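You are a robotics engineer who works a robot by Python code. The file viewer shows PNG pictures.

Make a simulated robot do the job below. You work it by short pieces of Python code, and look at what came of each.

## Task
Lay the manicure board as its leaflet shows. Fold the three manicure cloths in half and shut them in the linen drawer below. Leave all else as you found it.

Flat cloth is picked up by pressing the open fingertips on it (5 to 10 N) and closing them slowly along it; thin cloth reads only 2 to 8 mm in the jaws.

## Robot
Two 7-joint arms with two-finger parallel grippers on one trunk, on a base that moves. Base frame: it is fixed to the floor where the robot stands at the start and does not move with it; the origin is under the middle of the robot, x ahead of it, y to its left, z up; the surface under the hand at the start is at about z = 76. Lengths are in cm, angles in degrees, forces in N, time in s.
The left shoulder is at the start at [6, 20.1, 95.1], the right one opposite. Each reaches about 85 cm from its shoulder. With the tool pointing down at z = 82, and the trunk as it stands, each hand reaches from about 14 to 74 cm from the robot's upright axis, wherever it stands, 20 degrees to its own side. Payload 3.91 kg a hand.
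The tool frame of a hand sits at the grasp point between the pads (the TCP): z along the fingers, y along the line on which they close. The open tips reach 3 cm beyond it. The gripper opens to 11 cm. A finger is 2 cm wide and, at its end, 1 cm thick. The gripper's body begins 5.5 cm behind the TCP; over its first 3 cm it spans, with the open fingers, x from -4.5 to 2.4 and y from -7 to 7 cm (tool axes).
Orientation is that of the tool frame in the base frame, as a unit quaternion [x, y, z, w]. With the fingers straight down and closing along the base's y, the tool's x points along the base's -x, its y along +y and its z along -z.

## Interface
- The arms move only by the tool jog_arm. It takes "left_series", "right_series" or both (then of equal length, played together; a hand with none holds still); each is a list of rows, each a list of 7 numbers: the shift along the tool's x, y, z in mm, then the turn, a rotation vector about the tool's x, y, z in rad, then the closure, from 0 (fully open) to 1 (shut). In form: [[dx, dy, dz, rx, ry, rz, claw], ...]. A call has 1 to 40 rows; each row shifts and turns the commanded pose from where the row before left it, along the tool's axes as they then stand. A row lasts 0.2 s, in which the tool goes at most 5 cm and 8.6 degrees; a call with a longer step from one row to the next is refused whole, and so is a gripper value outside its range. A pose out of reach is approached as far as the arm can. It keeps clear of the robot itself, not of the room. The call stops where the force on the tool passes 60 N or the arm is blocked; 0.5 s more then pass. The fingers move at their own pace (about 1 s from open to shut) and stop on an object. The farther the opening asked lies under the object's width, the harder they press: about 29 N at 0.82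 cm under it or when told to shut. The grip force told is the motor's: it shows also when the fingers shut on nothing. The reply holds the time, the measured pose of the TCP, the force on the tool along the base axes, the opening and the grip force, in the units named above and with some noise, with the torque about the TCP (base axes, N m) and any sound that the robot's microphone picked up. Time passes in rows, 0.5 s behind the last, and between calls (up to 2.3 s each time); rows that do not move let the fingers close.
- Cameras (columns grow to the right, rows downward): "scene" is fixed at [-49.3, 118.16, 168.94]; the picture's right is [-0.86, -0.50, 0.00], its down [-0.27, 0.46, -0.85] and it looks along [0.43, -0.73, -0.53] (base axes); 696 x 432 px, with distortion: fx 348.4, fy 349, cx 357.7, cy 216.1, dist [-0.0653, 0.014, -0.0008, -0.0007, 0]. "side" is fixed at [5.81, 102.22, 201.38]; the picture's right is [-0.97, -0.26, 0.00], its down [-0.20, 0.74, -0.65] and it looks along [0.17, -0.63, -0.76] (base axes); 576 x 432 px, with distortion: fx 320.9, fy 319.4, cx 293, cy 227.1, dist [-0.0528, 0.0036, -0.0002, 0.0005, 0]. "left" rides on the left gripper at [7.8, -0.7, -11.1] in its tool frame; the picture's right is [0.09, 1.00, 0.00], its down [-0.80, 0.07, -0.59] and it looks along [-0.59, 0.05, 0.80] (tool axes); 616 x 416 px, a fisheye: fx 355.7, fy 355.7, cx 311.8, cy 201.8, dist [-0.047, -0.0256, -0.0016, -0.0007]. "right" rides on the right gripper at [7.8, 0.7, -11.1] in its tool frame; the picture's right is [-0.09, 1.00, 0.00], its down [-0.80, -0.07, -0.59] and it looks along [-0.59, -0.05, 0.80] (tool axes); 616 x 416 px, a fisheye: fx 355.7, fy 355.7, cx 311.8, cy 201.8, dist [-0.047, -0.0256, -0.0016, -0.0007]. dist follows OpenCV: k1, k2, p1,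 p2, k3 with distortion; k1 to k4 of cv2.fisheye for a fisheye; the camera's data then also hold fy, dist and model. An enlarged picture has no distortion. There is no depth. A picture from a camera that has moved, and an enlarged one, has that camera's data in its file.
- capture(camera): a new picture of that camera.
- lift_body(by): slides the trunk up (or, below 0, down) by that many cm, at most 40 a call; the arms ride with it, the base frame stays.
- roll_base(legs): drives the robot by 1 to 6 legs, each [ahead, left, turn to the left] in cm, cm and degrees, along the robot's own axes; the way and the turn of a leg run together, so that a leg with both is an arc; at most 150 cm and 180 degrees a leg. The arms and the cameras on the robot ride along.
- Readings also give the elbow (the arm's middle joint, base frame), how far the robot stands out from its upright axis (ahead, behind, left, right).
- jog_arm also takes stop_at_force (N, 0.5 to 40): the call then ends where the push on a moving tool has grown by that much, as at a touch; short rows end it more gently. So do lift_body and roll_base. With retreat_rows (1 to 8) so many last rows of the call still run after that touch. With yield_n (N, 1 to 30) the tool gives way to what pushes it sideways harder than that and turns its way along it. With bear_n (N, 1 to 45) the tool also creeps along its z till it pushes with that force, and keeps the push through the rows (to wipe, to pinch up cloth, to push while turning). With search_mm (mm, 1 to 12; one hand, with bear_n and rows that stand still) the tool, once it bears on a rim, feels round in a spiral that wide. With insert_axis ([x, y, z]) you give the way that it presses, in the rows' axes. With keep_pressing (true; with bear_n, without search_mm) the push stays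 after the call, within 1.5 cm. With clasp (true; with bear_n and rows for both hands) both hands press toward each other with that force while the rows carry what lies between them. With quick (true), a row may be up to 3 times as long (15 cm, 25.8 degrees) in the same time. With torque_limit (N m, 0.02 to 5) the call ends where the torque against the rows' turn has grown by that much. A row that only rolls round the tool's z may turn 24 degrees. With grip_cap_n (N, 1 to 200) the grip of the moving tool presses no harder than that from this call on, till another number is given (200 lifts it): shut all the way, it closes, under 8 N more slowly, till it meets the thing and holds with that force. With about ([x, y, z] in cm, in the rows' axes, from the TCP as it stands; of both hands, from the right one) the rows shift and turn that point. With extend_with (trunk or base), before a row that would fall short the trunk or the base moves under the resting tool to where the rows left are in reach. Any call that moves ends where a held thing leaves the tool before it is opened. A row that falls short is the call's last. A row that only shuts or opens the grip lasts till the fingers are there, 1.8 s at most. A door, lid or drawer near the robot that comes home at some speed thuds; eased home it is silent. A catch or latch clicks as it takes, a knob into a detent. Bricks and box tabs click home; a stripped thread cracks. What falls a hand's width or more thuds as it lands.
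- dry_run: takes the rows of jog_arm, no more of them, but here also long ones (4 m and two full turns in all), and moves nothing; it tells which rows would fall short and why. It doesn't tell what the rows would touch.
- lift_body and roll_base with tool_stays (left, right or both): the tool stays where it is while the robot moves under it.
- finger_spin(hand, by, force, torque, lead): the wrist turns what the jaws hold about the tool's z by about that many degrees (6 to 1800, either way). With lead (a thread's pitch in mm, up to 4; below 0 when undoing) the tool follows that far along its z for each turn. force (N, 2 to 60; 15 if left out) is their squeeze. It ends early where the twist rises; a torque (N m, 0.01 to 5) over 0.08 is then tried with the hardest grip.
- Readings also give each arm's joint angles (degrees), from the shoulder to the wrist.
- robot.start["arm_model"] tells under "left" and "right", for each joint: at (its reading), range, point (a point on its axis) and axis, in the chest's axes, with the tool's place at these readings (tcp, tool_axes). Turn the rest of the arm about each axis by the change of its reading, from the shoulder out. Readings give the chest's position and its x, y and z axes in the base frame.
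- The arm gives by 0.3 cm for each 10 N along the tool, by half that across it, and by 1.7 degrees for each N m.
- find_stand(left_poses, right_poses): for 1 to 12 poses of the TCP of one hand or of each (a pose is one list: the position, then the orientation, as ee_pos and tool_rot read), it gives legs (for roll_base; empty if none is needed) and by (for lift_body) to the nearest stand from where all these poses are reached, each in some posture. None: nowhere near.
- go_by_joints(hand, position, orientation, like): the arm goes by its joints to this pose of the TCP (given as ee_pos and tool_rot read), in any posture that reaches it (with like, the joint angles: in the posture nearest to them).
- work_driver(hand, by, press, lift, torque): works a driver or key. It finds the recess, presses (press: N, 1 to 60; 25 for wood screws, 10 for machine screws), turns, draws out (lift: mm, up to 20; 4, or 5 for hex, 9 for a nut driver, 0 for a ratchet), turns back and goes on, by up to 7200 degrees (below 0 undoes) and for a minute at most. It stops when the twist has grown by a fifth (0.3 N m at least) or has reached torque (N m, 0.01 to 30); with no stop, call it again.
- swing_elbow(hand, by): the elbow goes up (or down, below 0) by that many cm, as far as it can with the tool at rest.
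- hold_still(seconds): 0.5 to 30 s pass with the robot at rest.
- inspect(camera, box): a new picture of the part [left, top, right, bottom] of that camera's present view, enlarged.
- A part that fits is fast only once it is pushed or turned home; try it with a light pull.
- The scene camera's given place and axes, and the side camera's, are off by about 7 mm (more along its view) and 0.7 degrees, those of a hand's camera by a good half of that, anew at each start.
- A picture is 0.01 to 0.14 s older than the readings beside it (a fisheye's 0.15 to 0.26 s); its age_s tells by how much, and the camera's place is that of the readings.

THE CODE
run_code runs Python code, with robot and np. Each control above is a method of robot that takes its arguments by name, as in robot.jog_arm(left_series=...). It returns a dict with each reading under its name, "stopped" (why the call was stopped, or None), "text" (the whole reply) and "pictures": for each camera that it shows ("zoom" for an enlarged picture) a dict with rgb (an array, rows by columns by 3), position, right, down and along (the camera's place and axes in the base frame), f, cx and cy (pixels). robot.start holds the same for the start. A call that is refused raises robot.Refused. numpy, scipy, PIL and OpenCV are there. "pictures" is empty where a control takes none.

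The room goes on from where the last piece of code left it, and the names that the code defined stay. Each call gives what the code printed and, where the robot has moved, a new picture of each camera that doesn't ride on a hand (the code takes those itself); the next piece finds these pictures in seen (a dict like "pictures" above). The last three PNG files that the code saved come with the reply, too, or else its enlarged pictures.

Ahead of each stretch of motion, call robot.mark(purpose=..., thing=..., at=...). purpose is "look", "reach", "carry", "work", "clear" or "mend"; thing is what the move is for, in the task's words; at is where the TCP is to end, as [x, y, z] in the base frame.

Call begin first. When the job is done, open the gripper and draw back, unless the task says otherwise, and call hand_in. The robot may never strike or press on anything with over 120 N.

Request:
begin()

```text
The code runs in /workdir/runs/start0.
clock: 0.0
left_ee_pos: [41.5, 44.73, 80.88]
left_tool_rot: [0.0, 1.0, -0.001, 0.001]
left_ft_force: [0.0, 0.0, 0.0]
left_moment: [0.0, 0.0, 0.0]
left_gripper_width: 10.99
left_grasp_force: 0.2
left_joint angles: [25.4, 25.1, -6.8, 96.3, -18.6, 49.5, -20.4]
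left_elbow: [18.9, 36.4, 121.7]
right_ee_pos: [49.52, -4.92, 87.67]
right_tool_rot: [-0.001, 1.0, -0.001, -0.001]
right_ft_force: [0.0, 0.0, 0.0]
right_moment: [0.0, 0.0, 0.0]
right_gripper_width: 10.99
right_grasp_force: 0.0
right_joint angles: [-17.1, 41.0, 9.7, 85.5, -27.1, 65.4, 38.8]
right_elbow: [27.2, -22.8, 121.3]
trunk travel left (down, up): [-39.5, 19.5]
robot x, y, heading: [-0.25, 0.28, 0.0]
stands out: [55.0, 29.0, 52.0, 30.0]
chest position: [0.19, 0.09, 95.04]
chest axes: [[1.0, 0.0, -0.002], [0.0, 1.0, -0.0009], [0.002, 0.0009, 1.0]]
at 0 s; pictures: scene, side
```

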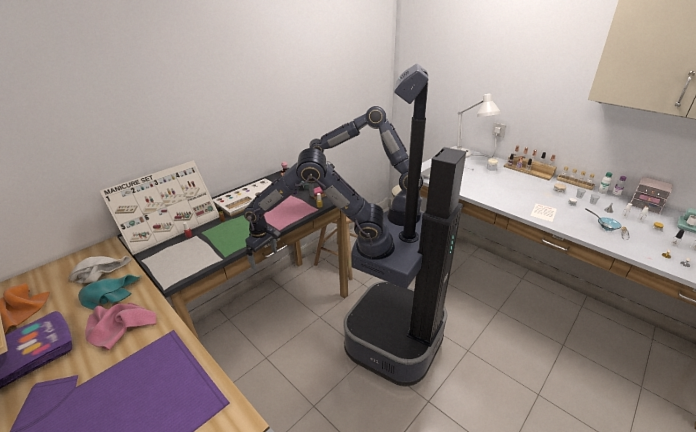

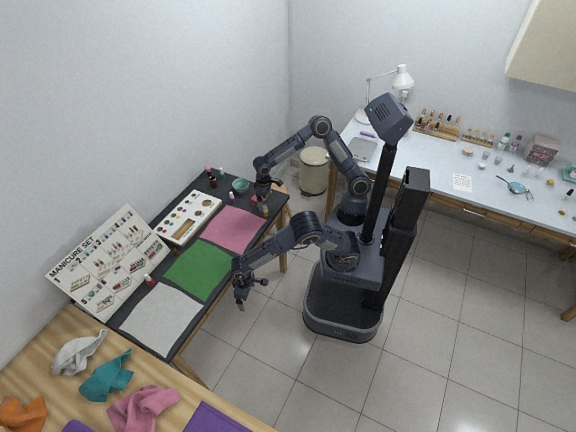

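```python
from PIL import Image
import cv2, os
def save(p, name):
    Image.fromarray(np.asarray(p['rgb']).astype(np.uint8)).save(name)
print(robot.start.keys())
r=robot.inspect(camera='side', box=[40,195,180,325]); print(r['text']); save(r['pictures']['zoom'],'z1.png')
r=robot.inspect(camera='scene', box=[95,155,225,260]); save(r['pictures']['zoom'],'z2.png')
r=robot.inspect(camera='side', box=[150,155,295,265]); save(r['pictures']['zoom'],'z3.png')
print({k:(v if k!='rgb' else v.shape) for k,v in r['pictures']['zoom'].items()})
```

```text
dict_keys(['stopped', 'text', 'clock', 'left_ee_pos', 'left_tool_rot', 'left_ft_force', 'left_moment', 'left_gripper_width', 'left_grasp_force', 'left_joint angles', 'left_elbow', 'right_ee_pos', 'right_tool_rot', 'right_ft_force', 'right_moment', 'right_gripper_width', 'right_grasp_force', 'right_joint angles', 'right_elbow', 'trunk travel left (down, up)', 'robot x, y, heading', 'stands out', 'chest position', 'chest axes', 'pictures', 'arm_model'])
3.20 times; it has an f, cx and cy of its own
{'position': array([  5.81, 102.22, 201.38]), 'right': array([-0.9653, -0.261 ,  0.    ]), 'down': array([-0.1988,  0.7352, -0.6481]), 'along': array([ 0.1691, -0.6256, -0.7616]), 'f': 1247.3, 'cx': 565.7, 'cy': 285.2, 'age_s': 0.1, 'rgb': (435, 576, 3)}
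at 0 s; pictures: z1.png, z2.png, z3.png
```

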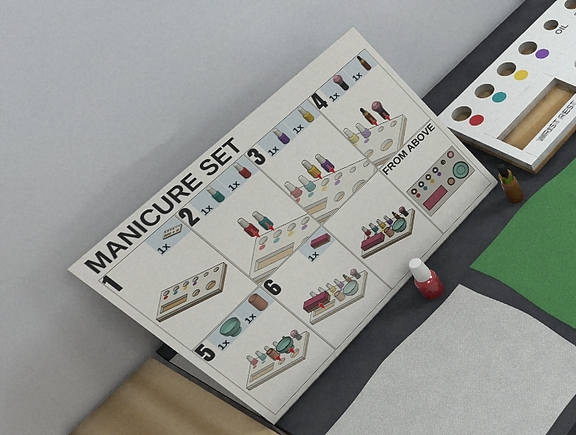

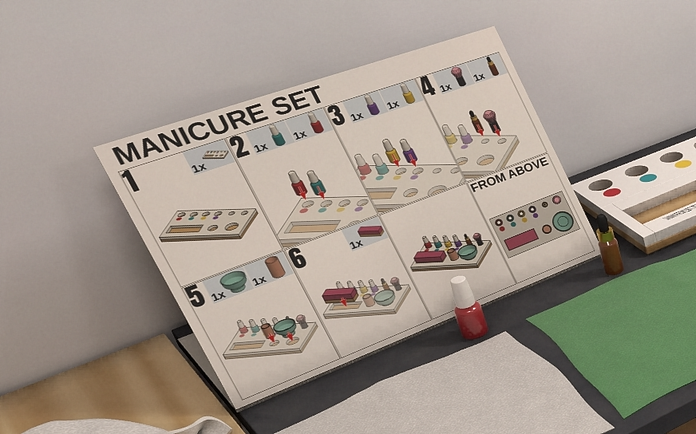

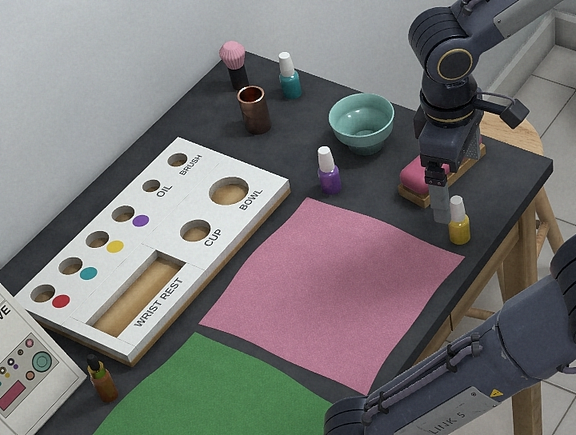

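```python
r=robot.inspect(camera='scene', box=[110,170,165,210]); save(r['pictures']['zoom'],'z1.png'); print(r['text'])
r=robot.inspect(camera='scene', box=[155,160,215,205]); save(r['pictures']['zoom'],'z2.png')
r=robot.inspect(camera='scene', box=[165,190,225,235]); save(r['pictures']['zoom'],'z3.png')
print(robot.start['arm_model'])
print({k:({a:b for a,b in v.items() if a!='rgb'}) for k,v in robot.start['pictures'].items()})
```

```text
10.53 times; it has an f, cx and cy of its own
{'left': {'at': [25.41, 25.08, -6.8, 96.27, -18.61, 49.47, -20.35], 'range': [[-129.0, 129.0], [-84.0, 118.0], [-147.0, 147.0], [2.0, 152.0], [-164.0, 164.0], [-115.0, 115.0], [-172.0, 172.0]], 'point': [[5.84, 14.55, -15.07], [5.81, 20.06, 0.05], [9.67, 24.93, 8.06], [18.69, 36.3, 26.74], [25.85, 38.95, 20.3], [41.05, 44.56, 6.61], [41.09, 44.57, -0.39]], 'axis': [[-0.0019, 0.3421, 0.9397], [-0.4285, 0.8488, -0.3098], [-0.3812, -0.4807, -0.7897], [-0.5225, 0.8167, -0.245], [-0.7165, -0.2648, 0.6454], [-0.3476, 0.9376, -0.0013], [-0.0059, -0.0008, 1.0]], 'slides': [False, False, False, False, False, False, False], 'tcp': [41.17, 44.58, -13.89], 'tool_axes': [[-1.0, 0.0002, -0.0059], [0.0002, 1.0, 0.0008], [0.0059, 0.0008, -1.0]]}, 'right': {'at': [-17.06, 41.02, 9.68, 85.5, -27.14, 65.42, 38.76], 'range': [[-129.0, 129.0], [-84.0, 118.0], [-147.0, 147.0], [2.0, 152.0], [-164.0, 164.0], [-115.0, 115.0], [-172.0, 172.0]], 'point': [[5.84, -14.69, -15.1], [5.81, -20.23, 0.02], [12.16, -21.02, 7.88], [26.97, -22.88, 26.24], [34.05, -17.19, 22.11], [49.11, -5.09, 13.34], [49.13, -5.09, 6.34]], 'axis': [[0.0019, 0.3437, -0.9391], [-0.294, 0.8978, 0.328], [0.6259, -0.0786, 0.7759], [-0.4112, 0.8121, 0.414], [0.7097, 0.5702, -0.4136], [-0.6269, 0.7791, -0.0015], [0.003, 0.0005, -1.0]], 'slides':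 [False, False, False, False, False, False, False], 'tcp': [49.17, -5.08, -7.16], 'tool_axes': [[-1.0, -0.0011, -0.003], [-0.0011, 1.0, 0.0005], [0.003, 0.0005, -1.0]]}}
{'scene': {'position': array([-49.3 , 118.16, 168.94]), 'right': array([-0.8637, -0.5041,  0.    ]), 'down': array([-0.2668,  0.4571, -0.8484]), 'along': array([ 0.4277, -0.7328, -0.5293]), 'f': 348.4, 'cx': 357.7, 'cy': 216.1, 'fy': 349.0, 'dist': array([-0.0653,  0.014 , -0.0008, -0.0007,  0.    ]), 'model': 'radial', 'age_s': 0.108}, 'right': {'position': array([41.71, -4.19, 98.77]), 'right': array([ 0.0855,  0.9963, -0.0012]), 'down': array([ 0.8015, -0.068 ,  0.5941]), 'along': array([ 0.5919, -0.0518, -0.8044]), 'f': 355.7, 'cx': 311.8, 'cy': 201.8, 'fy': 355.7, 'dist': array([-0.047 , -0.0256, -0.0016, -0.0007]), 'model': 'fisheye', 'age_s': 0.22}, 'left': {'position': array([33.6 , 44.06, 91.99]), 'right': array([-0.0892,  0.996 , -0.0012]), 'down': array([0.7994, 0.0723, 0.5966]), 'along': array([ 0.5943,  0.0522, -0.8026]), 'f': 355.7, 'cx': 311.8, 'cy': 201.8, 'fy': 355.7, 'dist': array([-0.047 , -0.0256, -0.0016, -0.0007]), 'model': 'fisheye', 'age_s': 0.227}, 'side': {'position': array([  5.81, 102.22, 201.38]), 'right': array([-0.9653, -0.261 ,  0.    ]), 'down': array([-0.1988,  0.7352, -0.6481]), 'along': array([ 0.1691, -0.6256, -0.7616]), 'f': 320.9, 'cx': 293.0, 'cy': 227.1, 'fy': 319.4, 'dist': array([-0.0528,  0.0036, -0.0002,  0.0005,  0.    ]), 'model': 'radial', 'age_s': 0.1}}
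at 0 s; pictures: z1.png, z2.png, z3.png
```

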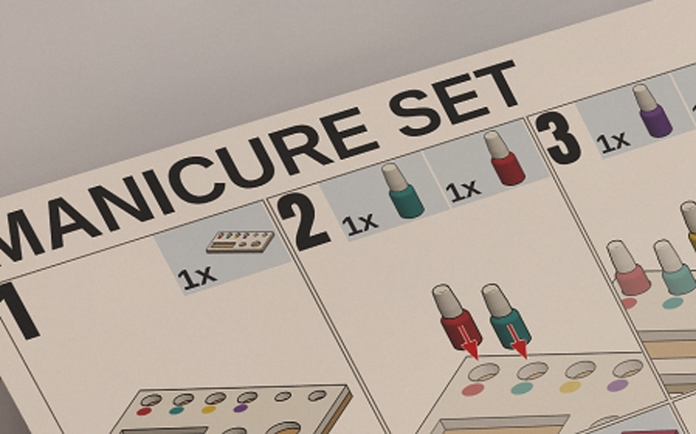

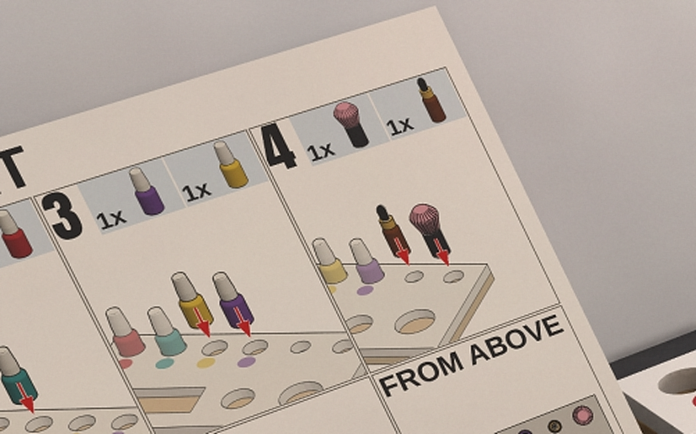

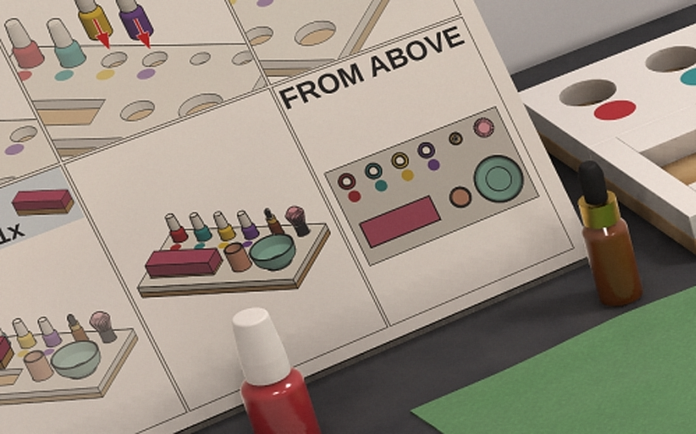

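```python
r=robot.capture(camera='left'); L0=r['pictures']['left']; save(L0,'l.png'); print(r['text'])
r=robot.capture(camera='right'); R0=r['pictures']['right']; save(R0,'r.png')
print({a:b for a,b in L0.items() if a!='rgb'})
print({a:b for a,b in R0.items() if a!='rgb'})
r=robot.inspect(camera='scene', box=[120,200,180,250]); save(r['pictures']['zoom'],'z3.png')
```

```text
taken
{'position': array([33.6 , 44.06, 91.99]), 'right': array([-0.0892,  0.996 , -0.0012]), 'down': array([0.7994, 0.0723, 0.5966]), 'along': array([ 0.5943,  0.0522, -0.8026]), 'f': 355.7, 'cx': 311.8, 'cy': 201.8, 'fy': 355.7, 'dist': array([-0.047 , -0.0256, -0.0016, -0.0007]), 'model': 'fisheye', 'age_s': 0.227}
{'position': array([41.71, -4.19, 98.77]), 'right': array([ 0.0855,  0.9963, -0.0012]), 'down': array([ 0.8015, -0.068 ,  0.5941]), 'along': array([ 0.5919, -0.0518, -0.8044]), 'f': 355.7, 'cx': 311.8, 'cy': 201.8, 'fy': 355.7, 'dist': array([-0.047 , -0.0256, -0.0016, -0.0007]), 'model': 'fisheye', 'age_s': 0.22}
at 0 s; pictures: l.png, r.png, z3.png
```

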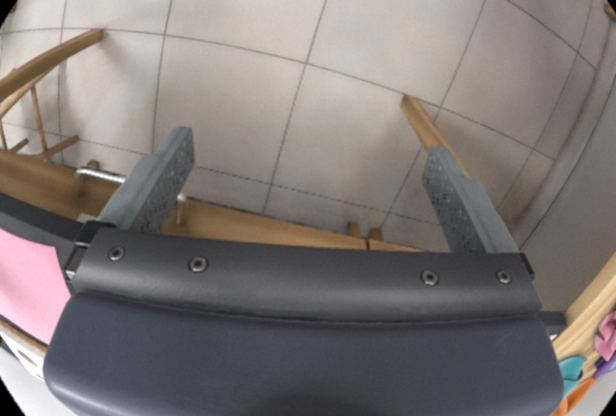

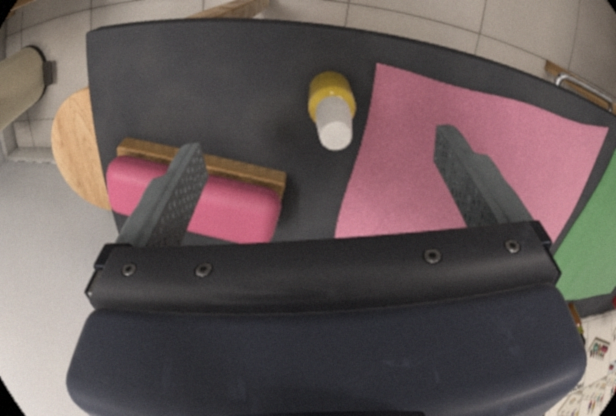

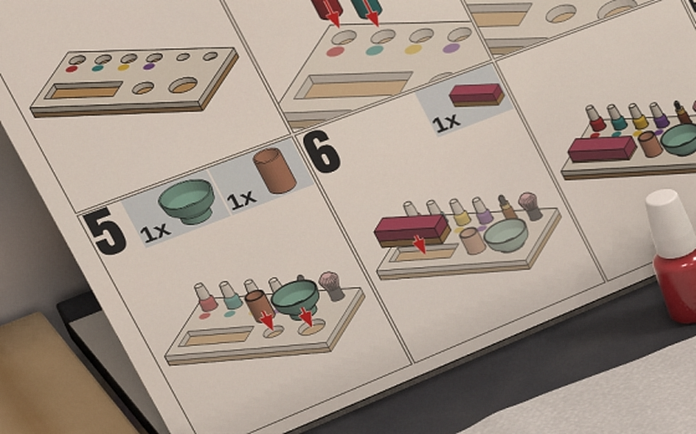

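```python
from scipy.spatial.transform import Rotation as Rot
np.set_printoptions(precision=2, suppress=True, linewidth=160)
def ray(p,u,v):
    f=p['f']; fy=p.get('fy',f); m=p.get('model',None)
    if m=='fisheye':
        K=np.array([[f,0,p['cx']],[0,fy,p['cy']],[0,0,1.]])
        xd=(u-p['cx'])/f; yd=(v-p['cy'])/fy; td=np.hypot(xd,yd); k=p['dist']; t=td
        for _ in range(30):
            g=t*(1+k[0]*t**2+k[1]*t**4+k[2]*t**6+k[3]*t**8)-td
            dg=1+3*k[0]*t**2+5*k[1]*t**4+7*k[2]*t**6+9*k[3]*t**8
            t-=g/dg
        s=np.sin(t)/td if td>1e-9 else 1
        c=np.array([xd*s,yd*s,np.cos(t)])
    elif m=='radial':
        K=np.array([[f,0,p['cx']],[0,fy,p['cy']],[0,0,1.]])
        q=cv2.undistortPointsIter(np.array([[[u,v]]],float),K,np.array(p['dist'],float),None,None,(3,100,1e-10))[0,0]
        c=np.array([q[0],q[1],1.])
    else:
        c=np.array([(u-p['cx'])/f,(v-p['cy'])/fy,1.])
    d=c[0]*np.array(p['right'])+c[1]*np.array(p['down'])+c[2]*np.array(p['along'])
    return np.array(p['position'],float), d/np.linalg.norm(d)
def proj(p,X):
    X=np.asarray(X,float); d=X-np.array(p['position'])
    c=np.stack([d@np.array(p['right']),d@np.array(p['down']),d@np.array(p['along'])],-1)
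    f=p['f']; fy=p.get('fy',f); m=p.get('model',None)
    if m=='fisheye':
        r=np.hypot(c[...,0],c[...,1]); t=np.arctan2(r,c[...,2]); k=p['dist']
        td=t*(1+k[0]*t**2+k[1]*t**4+k[2]*t**6+k[3]*t**8)
        x=c[...,0]/np.maximum(r,1e-9)*td; y=c[...,1]/np.maximum(r,1e-9)*td
    else:
        x=c[...,0]/c[...,2]; y=c[...,1]/c[...,2]
        if m=='radial':
            k1,k2,p1,p2,k3=p['dist']; r2=x*x+y*y; s=1+k1*r2+k2*r2**2+k3*r2**3
            x,y=x*s+2*p1*x*y+p2*(r2+2*x*x), y*s+p1*(r2+2*y*y)+2*p2*x*y
    return np.stack([x*f+p['cx'],y*fy+p['cy']],-1)
def onz(p,u,v,z):
    o,d=ray(p,u,v); return o+d*(z-o[2])/d[2]
def tri(obs):
    A=np.zeros((3,3)); b=np.zeros(3); rs=[]
    for p,u,v in obs:
        o,d=ray(p,u,v); M=np.eye(3)-np.outer(d,d); A+=M; b+=M@o; rs.append((o,M))
    X=np.linalg.solve(A,b)
    return X,[round(float(np.linalg.norm(M@(X-o))),2) for o,M in rs]
def zoom(cam,box,name):
    r=robot.inspect(camera=cam,box=box); p=r['pictures']['zoom']; save(p,name); return p
SC0=robot.start['pictures']['scene']; SD0=robot.start['pictures']['side']
Za=zoom('scene',[135,200,285,320],'z1.png')
Zb=zoom('scene',[240,160,370,300],'z2.png')
Zc=zoom('side',[105,230,265,395],'z3.png')
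```

```text
at 0 s; pictures: z1.png, z2.png, z3.png
```

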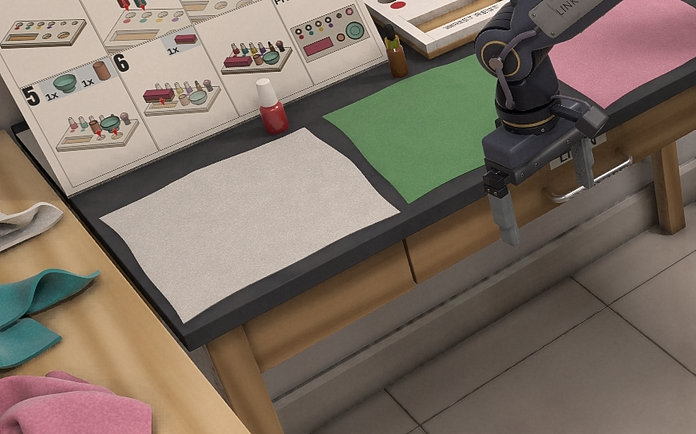

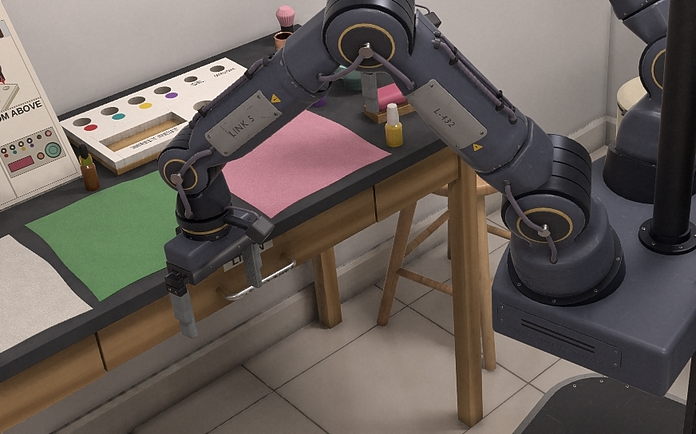

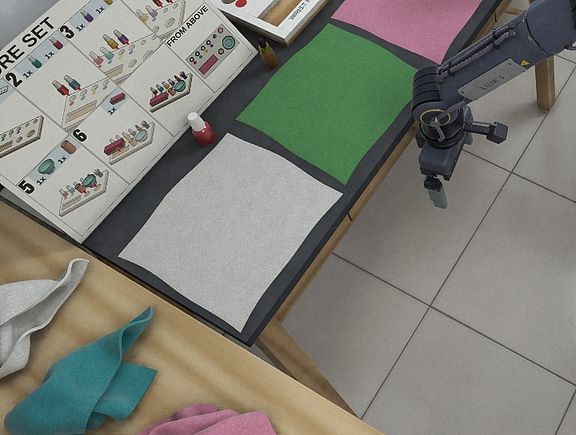

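```python
Zd=zoom('side',[150,155,295,265],'z3.png')
for n,obs in dict(
 w_bl=[(Za,99,218),(Zc,119,257)], w_br=[(Za,304,128),(Zc,228,134)], w_fr=[(Za,400,212),(Zc,342,192)], w_fl=[(Za,184,322),(Zc,242,333)],
 g_bl=[(Za,322,117),(Zc,236,124)], g_fl=[(Za,408,204),(Zc,344,185)], t_fl=[(Za,186,336),(Zc,247,343)],
 p_fr=[(Zb,391,154),(Zd,464,257),(R0,377,64)], p_fl=[(Zb,271,218),(Zd,366,395),(R0,606,127)], p_br=[(Zb,304,111),(Zd,306,198)],
 ytop=[(Zb,392,105),(Zd,457,199),(R0,335,135)],
 t_fr=[(Zd,553,160),(R0,87,32)],
 ).items():
    X,e=tri(obs); print(n,X,e, [onz(p,u,v,76)[:2] for p,u,v in obs])
```

```text
w_bl [87.19 69.36 76.68] [2.0, 2.0] [array([87.52, 67.1 ]), array([88.33, 71.07])]
w_br [82.72 44.64 75.93] [2.02, 2.02] [array([82.19, 42.65]), array([83.34, 46.61])]
w_fr [58.76 49.64 75.34] [1.73, 1.73] [array([57.62, 48.36]), array([59.08, 51.56])]
w_fl [62.51 74.9  76.83] [1.83, 1.83] [array([62.92, 72.76]), array([63.51, 76.45])]
g_bl [81.92 42.54 76.58] [2.24, 2.24] [array([82.27, 39.77]), array([83.03, 44.42])]
g_fl [58.84 48.38 75.6 ] [1.82, 1.82] [array([57.98, 46.82]), array([59.31, 50.3 ])]
t_fl [61.38 75.77 76.07] [1.9, 1.9] [array([60.85, 73.94]), array([62.06, 77.54])]
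p_fr [46.37 -1.44 77.99] [2.41, 1.51, 0.97] [array([46.53, -5.58]), array([48.16, -2.01]), array([47.64, -0.44])]
p_fl [51.35 21.81 76.9 ] [1.87, 1.73, 0.28] [array([51.23, 19.32]), array([52.7 , 22.72]), array([51.95, 23.31])]
p_br [ 74.62 -13.04  71.65] [2.29, 2.29] [array([68.98, -9.98]), array([73.02, -6.77])]
ytop [47.62 -4.4  85.51] [2.3, 1.63, 0.76] [array([ 56.58, -19.86]), array([ 52.51, -12.11]), array([52.74, -3.52])]
t_fr [ 41.11 -19.48  78.9 ] [0.72, 0.72] [array([ 41.61, -23.19]), array([ 41.51, -20.88])]
at 0 s; pictures: z3.png
```

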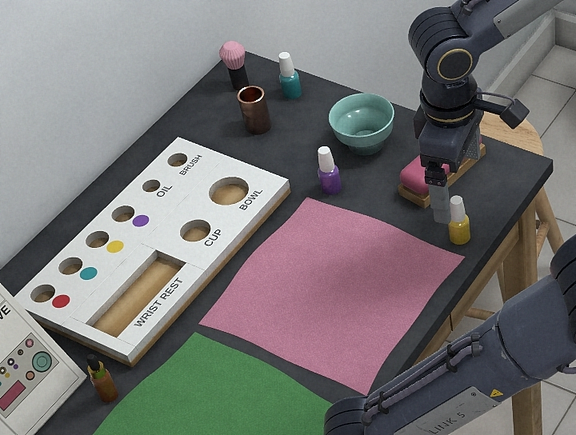

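```python
def tool(r,h):
    return np.array(r[h+'_ee_pos'],float), Rot.from_quat(r[h+'_tool_rot'])
S=robot.start
for h in ('left','right'):
    p,R=tool(S,h)
    for s in (1,-1):
        X=p+R.apply([0,s*6,3]); print(h,s,X,proj(SC0,X),proj(SD0,X))
Z1=zoom('scene',[235,225,295,275],'z1.png')
Z2=zoom('side',[215,265,285,320],'z2.png')
Z3=zoom('side',[225,170,295,225],'z3.png')
```

```text
left 1 [41.51 50.72 77.87] [245.15 272.41] [242.31 311.35]
left -1 [41.51 38.72 77.89] [266.07 256.02] [252.08 286.9 ]
right 1 [49.5   1.07 84.66] [304.68 199.19] [261.3  212.29]
right -1 [ 49.53 -10.93  84.68] [318.79 189.41] [268.69 196.07]
at 0 s; pictures: z1.png, z2.png, z3.png
```

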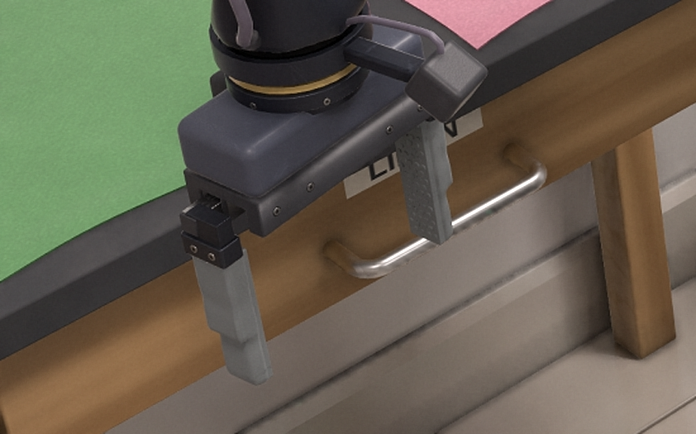

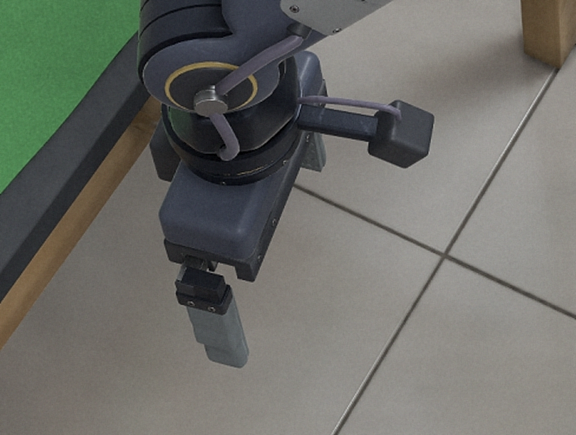

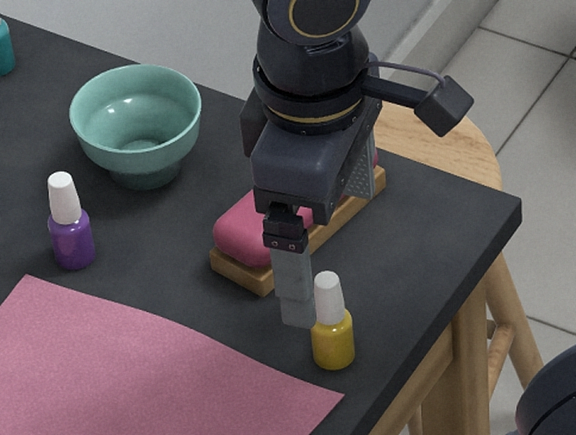

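```python
from PIL import ImageDraw
def ortho(p,x0,x1,y0,y1,z,ppc):
    # image: up = +x, left = +y
    H=int((x1-x0)*ppc); W=int((y1-y0)*ppc)
    xs=x1-(np.arange(H)+0.5)/ppc; ys=y1-(np.arange(W)+0.5)/ppc
    X=np.stack(list(np.meshgrid(xs,ys,indexing='ij'))+[np.full((H,W),z)],-1)
    uv=proj(p,X).astype(np.float32)
    front=((X-np.array(p['position']))@np.array(p['along']))>0
    im=cv2.remap(np.asarray(p['rgb']).astype(np.uint8),uv[...,0],uv[...,1],cv2.INTER_CUBIC)
    im[~front]=0
    return im
a=ortho(SC0,-120,100,-140,80,0,3); b=ortho(SD0,-120,100,-140,80,0,3)
Image.fromarray(np.hstack([a,b])).save('o1.png')
Image.fromarray(ortho(L0,-120,100,-140,120,0,3)).save('o2.png')
```

```text
at 0 s; pictures: o1.png, o2.png
```

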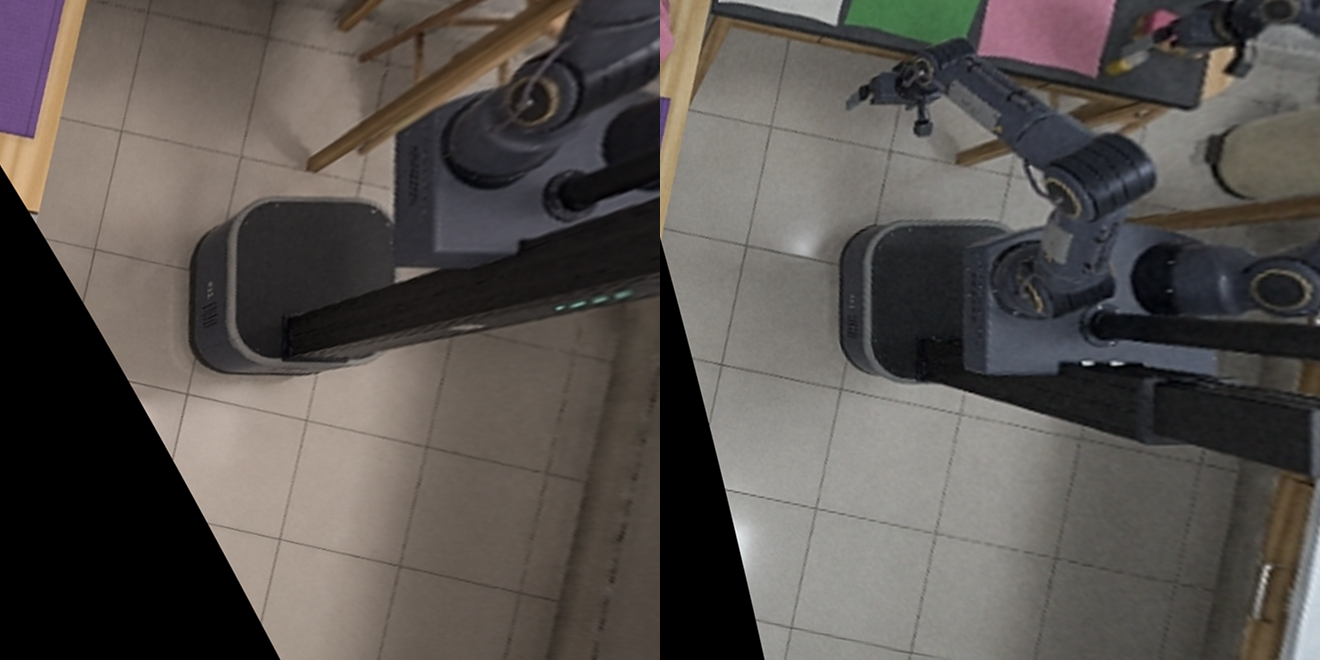

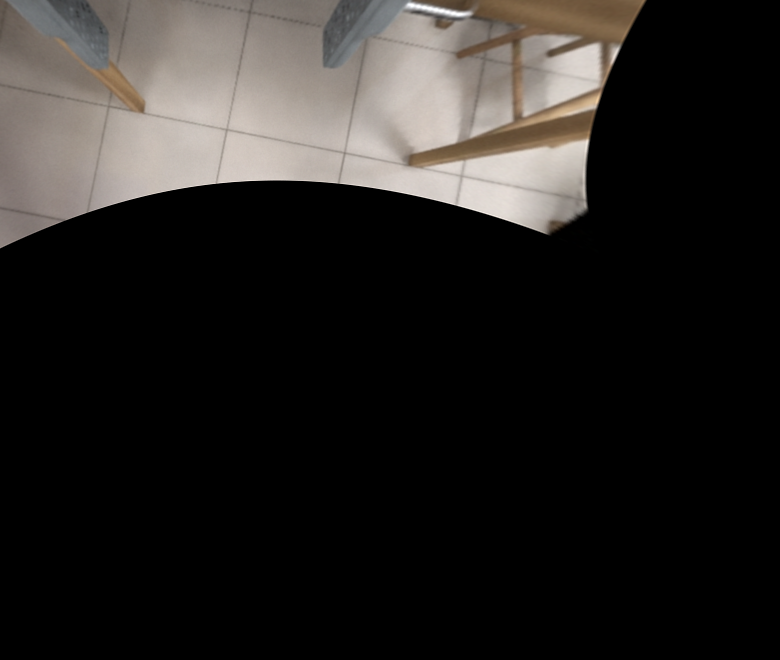

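```python
from scipy import ndimage as ndi
def rawzoom(cam,box):
    return robot.inspect(camera=cam,box=[int(round(b)) for b in box])['pictures']['zoom']
def sample(p,X):
    uv=proj(p,X).astype(np.float32)
    return cv2.remap(np.asarray(p['rgb']).astype(np.float32),uv[...,0],uv[...,1],cv2.INTER_LINEAR,borderValue=(np.nan,)*3)
th0=np.radians(-11.9); ea=np.array([np.cos(th0),np.sin(th0),0]); eb=np.array([-np.sin(th0),np.cos(th0),0])
def cross(cam,P,X0,hw=18):
    uv=proj(P,X0); H,W=P['rgb'].shape[:2]
    box=[max(0,uv[0]-hw*1.4),max(0,uv[1]-hw),min(W,uv[0]+hw*1.4),min(H,uv[1]+hw)]
    z=rawzoom(cam,box)
    s=np.arange(-3,3.001,0.05); A,B=np.meshgrid(s,s,indexing='ij')
    im=sample(z,X0+A[...,None]*ea+B[...,None]*eb).mean(-1)
    out=[];q=[]
    for ax in (1,0):
        pr=np.nanmedian(im,axis=ax); pr=np.where(np.isnan(pr),np.nanmedian(pr),pr)
        d=ndi.gaussian_filter1d(pr,3)-ndi.gaussian_filter1d(pr,15); i=np.argmin(d); out.append(s[i]); q.append(-d[i])
    X=X0+out[0]*ea+out[1]*eb
    return z,proj(z,X),X,q
G={'scene':[(123,131,0,0),(243,157,0,-1),(97,251,-1,0),(187,394,-2,-1),(306,421,-2,-2),(427,448,-2,-3),(548,474,-2,-4),(280,540,-3,-2),(400,567,-3,-3),(521,594,-3,-4),(150,14,1,0),(270,40,1,-1)],
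'side':[(771,127,0,0),(746,245,-1,0),(722,364,-2,0),(840,389,-2,-1),(961,414,-2,-2),(1080,439,-2,-3),(816,509,-3,-1),(937,534,-3,-2),(1057,559,-3,-3),(792,629,-4,-1),(912,654,-4,-2),(1009,177,0,-2)],
'left':[(227,129,0,0),(344,153,0,-1),(463,177,0,-2),(108,105,0,1),(250,13,1,0),(486,58,1,-2)]}
gridobs=[]
for cam,P,off in (('scene',SC0,80),('side',SD0,300),('left',L0,120)):
    for u,v,i,j in G[cam]:
        X0=np.array([100-v/3,off-u/3,0])
        try:
            z,uv,X,q=cross(cam,P,X0)
        except Exception as e:
            print(cam,i,j,e); continue
        print(cam,i,j,X,X-X0,np.array(q))
        z={k:v for k,v in z.items() if k!='rgb'}
        if min(q)>1.5: gridobs.append((cam,z,uv,i,j))
Image.fromarray(np.zeros((4,4,3),np.uint8)).save('blank.png')
```

```text
scene 0 0 [55.98 39.48  0.  ] [-0.36  0.48  0.  ] [35.28 36.47]
scene 0 -1 [47.33 -0.16  0.  ] [-0.33  0.84  0.  ] [33.23 36.01]
scene -1 0 [16.48 48.35  0.  ] [0.14 0.68 0.  ] [33.56 33.87]
scene -2 -1 [-31.7   17.64   0.  ] [-0.36 -0.03  0.  ] [41.43 42.33]
scene -2 -2 [-40.52 -22.16   0.  ] [-0.19 -0.16  0.  ] [38.51 40.67]
scene -2 -3 [-49.37 -62.02   0.  ] [-0.04  0.31  0.  ] [28.77 28.13]
scene -2 -4 [ -58.25 -102.15    0.  ] [-0.25  0.51  0.  ] [29.23 28.88]
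scene -3 -2 [-80.02 -13.18   0.  ] [-0.02  0.16  0.  ] [41.29 42.6 ]
scene -3 -3 [-89.   -53.08   0.  ] [0.   0.25 0.  ] [28.37 29.66]
scene -3 -4 [-97.95 -93.17   0.  ] [0.05 0.5  0.  ] [27.8  26.47]
scene 1 0 [95.42 30.65  0.  ] [0.09 0.65 0.  ] [27.79 30.12]
scene 1 -1 [86.86 -9.07  0.  ] [0.2  0.93 0.  ] [23.25 25.  ]
side 0 0 [57.33 43.12  0.  ] [-0.33  0.12  0.  ] [36.81 37.63]
side -1 0 [17.77 51.35  0.  ] [-0.56  0.02  0.  ] [35.89 36.53]
side -2 0 [-21.84  59.59   0.  ] [-0.51  0.26  0.  ] [40.1  38.59]
side -2 -1 [-30.16  19.85   0.  ] [-0.49 -0.15  0.  ] [41.26 38.36]
side -2 -2 [-38.39 -20.     0.  ] [-0.39  0.34  0.  ] [40.07 40.29]
side -2 -3 [-46.72 -59.92   0.  ] [-0.39  0.08  0.  ] [32.86 30.77]
side -3 -1 [-69.8   28.08   0.  ] [-0.14  0.08  0.  ] [42.4  45.21]
side -3 -2 [-78.08 -11.75   0.  ] [-0.08  0.58  0.  ] [40.78 42.02]
side -3 -3 [-86.48 -51.59   0.  ] [-0.15  0.75  0.  ] [27.82 28.51]
side -4 -1 [-109.45   36.31    0.  ] [0.22 0.31 0.  ] [42.74 41.81]
side -4 -2 [-117.84   -3.47    0.  ] [0.16 0.53 0.  ] [38.59 37.38]
side 0 -2 [ 41.02 -36.49   0.  ] [ 0.02 -0.16  0.  ] [36.37 40.01]
left 0 0 [56.89 44.56  0.  ] [-0.11  0.23  0.  ] [30.53 31.69]
left 0 -1 [49.14  5.25  0.  ] [ 0.14 -0.08  0.  ] [32.99 35.61]
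left 0 -2 [ 41.41 -33.86   0.  ] [0.41 0.48 0.  ] [42.13 44.82]
left 0 1 [64.75 84.    0.  ] [-0.25  0.    0.  ] [28.01 26.5 ]
left 1 0 [96.17 36.87  0.  ] [0.5 0.2 0. ] [24.61 26.96]
left 1 -2 [ 80.55 -41.36   0.  ] [-0.12  0.64  0.  ] [35.27 35.02]
at 0 s; pictures: none, as the robot has not moved
```

```python
B1=zoom('side',[152,182,228,250],'z1.png')
B2=zoom('scene',[208,165,288,220],'z2.png')
B3=zoom('side',[198,158,268,210],'z3.png')
```

```text
at 0 s; pictures: z1.png, z2.png, z3.png
```

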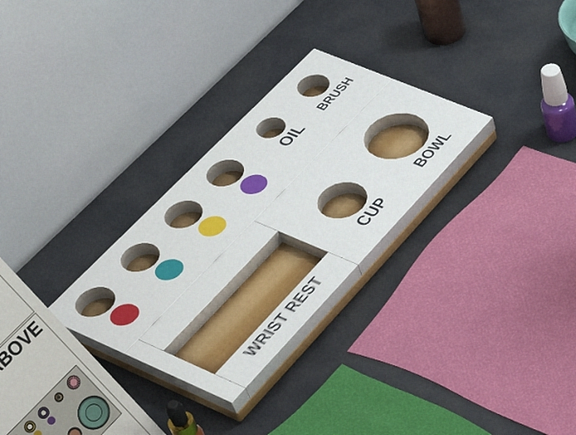

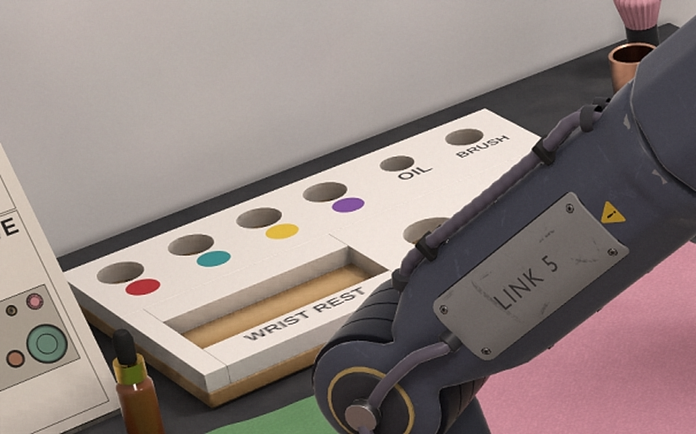

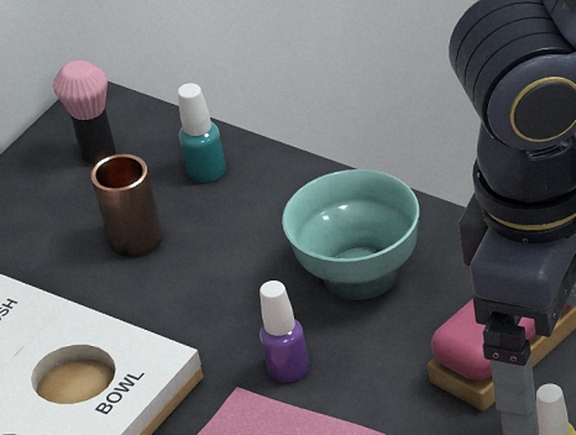

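```python
B4=zoom('scene',[272,158,340,215],'z1.png')
B5=zoom('right',[80,100,300,260],'z2.png')
B6=zoom('right',[290,50,510,210],'z3.png')
```

```text
at 0 s; pictures: z1.png, z2.png, z3.png
```

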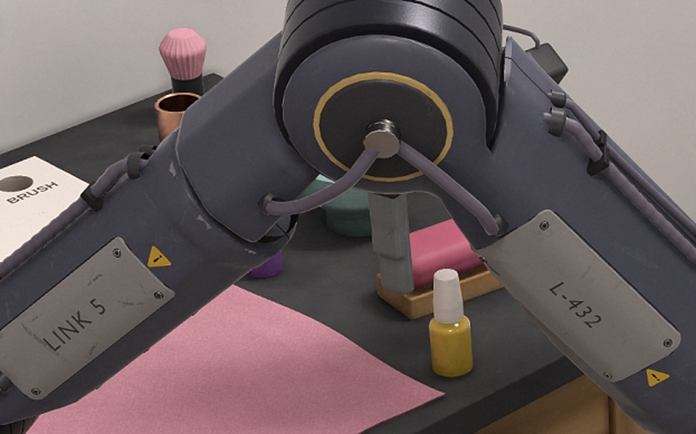

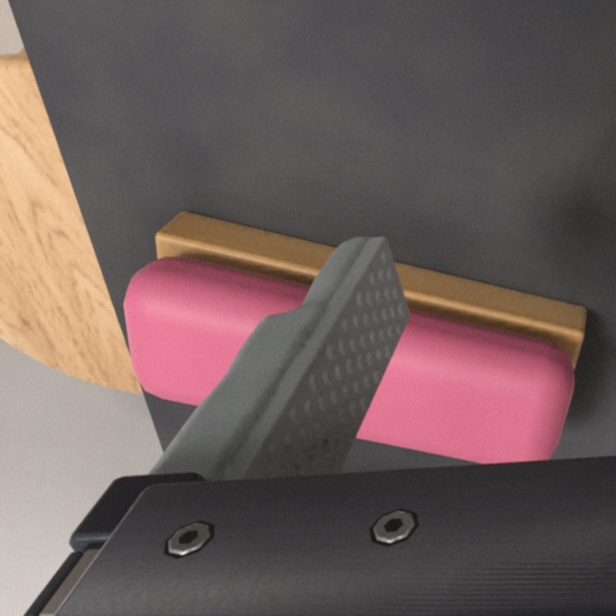

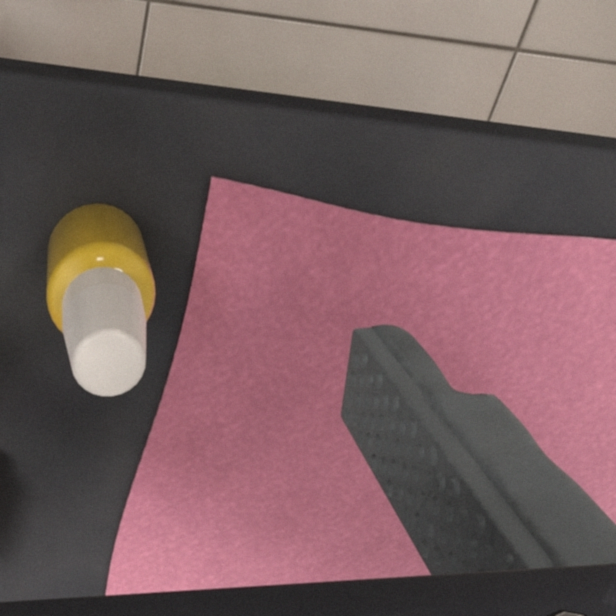

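```python
B7=zoom('left',[50,110,230,250],'z1.png')
B8=zoom('left',[390,120,560,260],'z2.png')
B9=zoom('side',[130,250,200,305],'z3.png')
```

```text
at 0 s; pictures: z1.png, z2.png, z3.png
```

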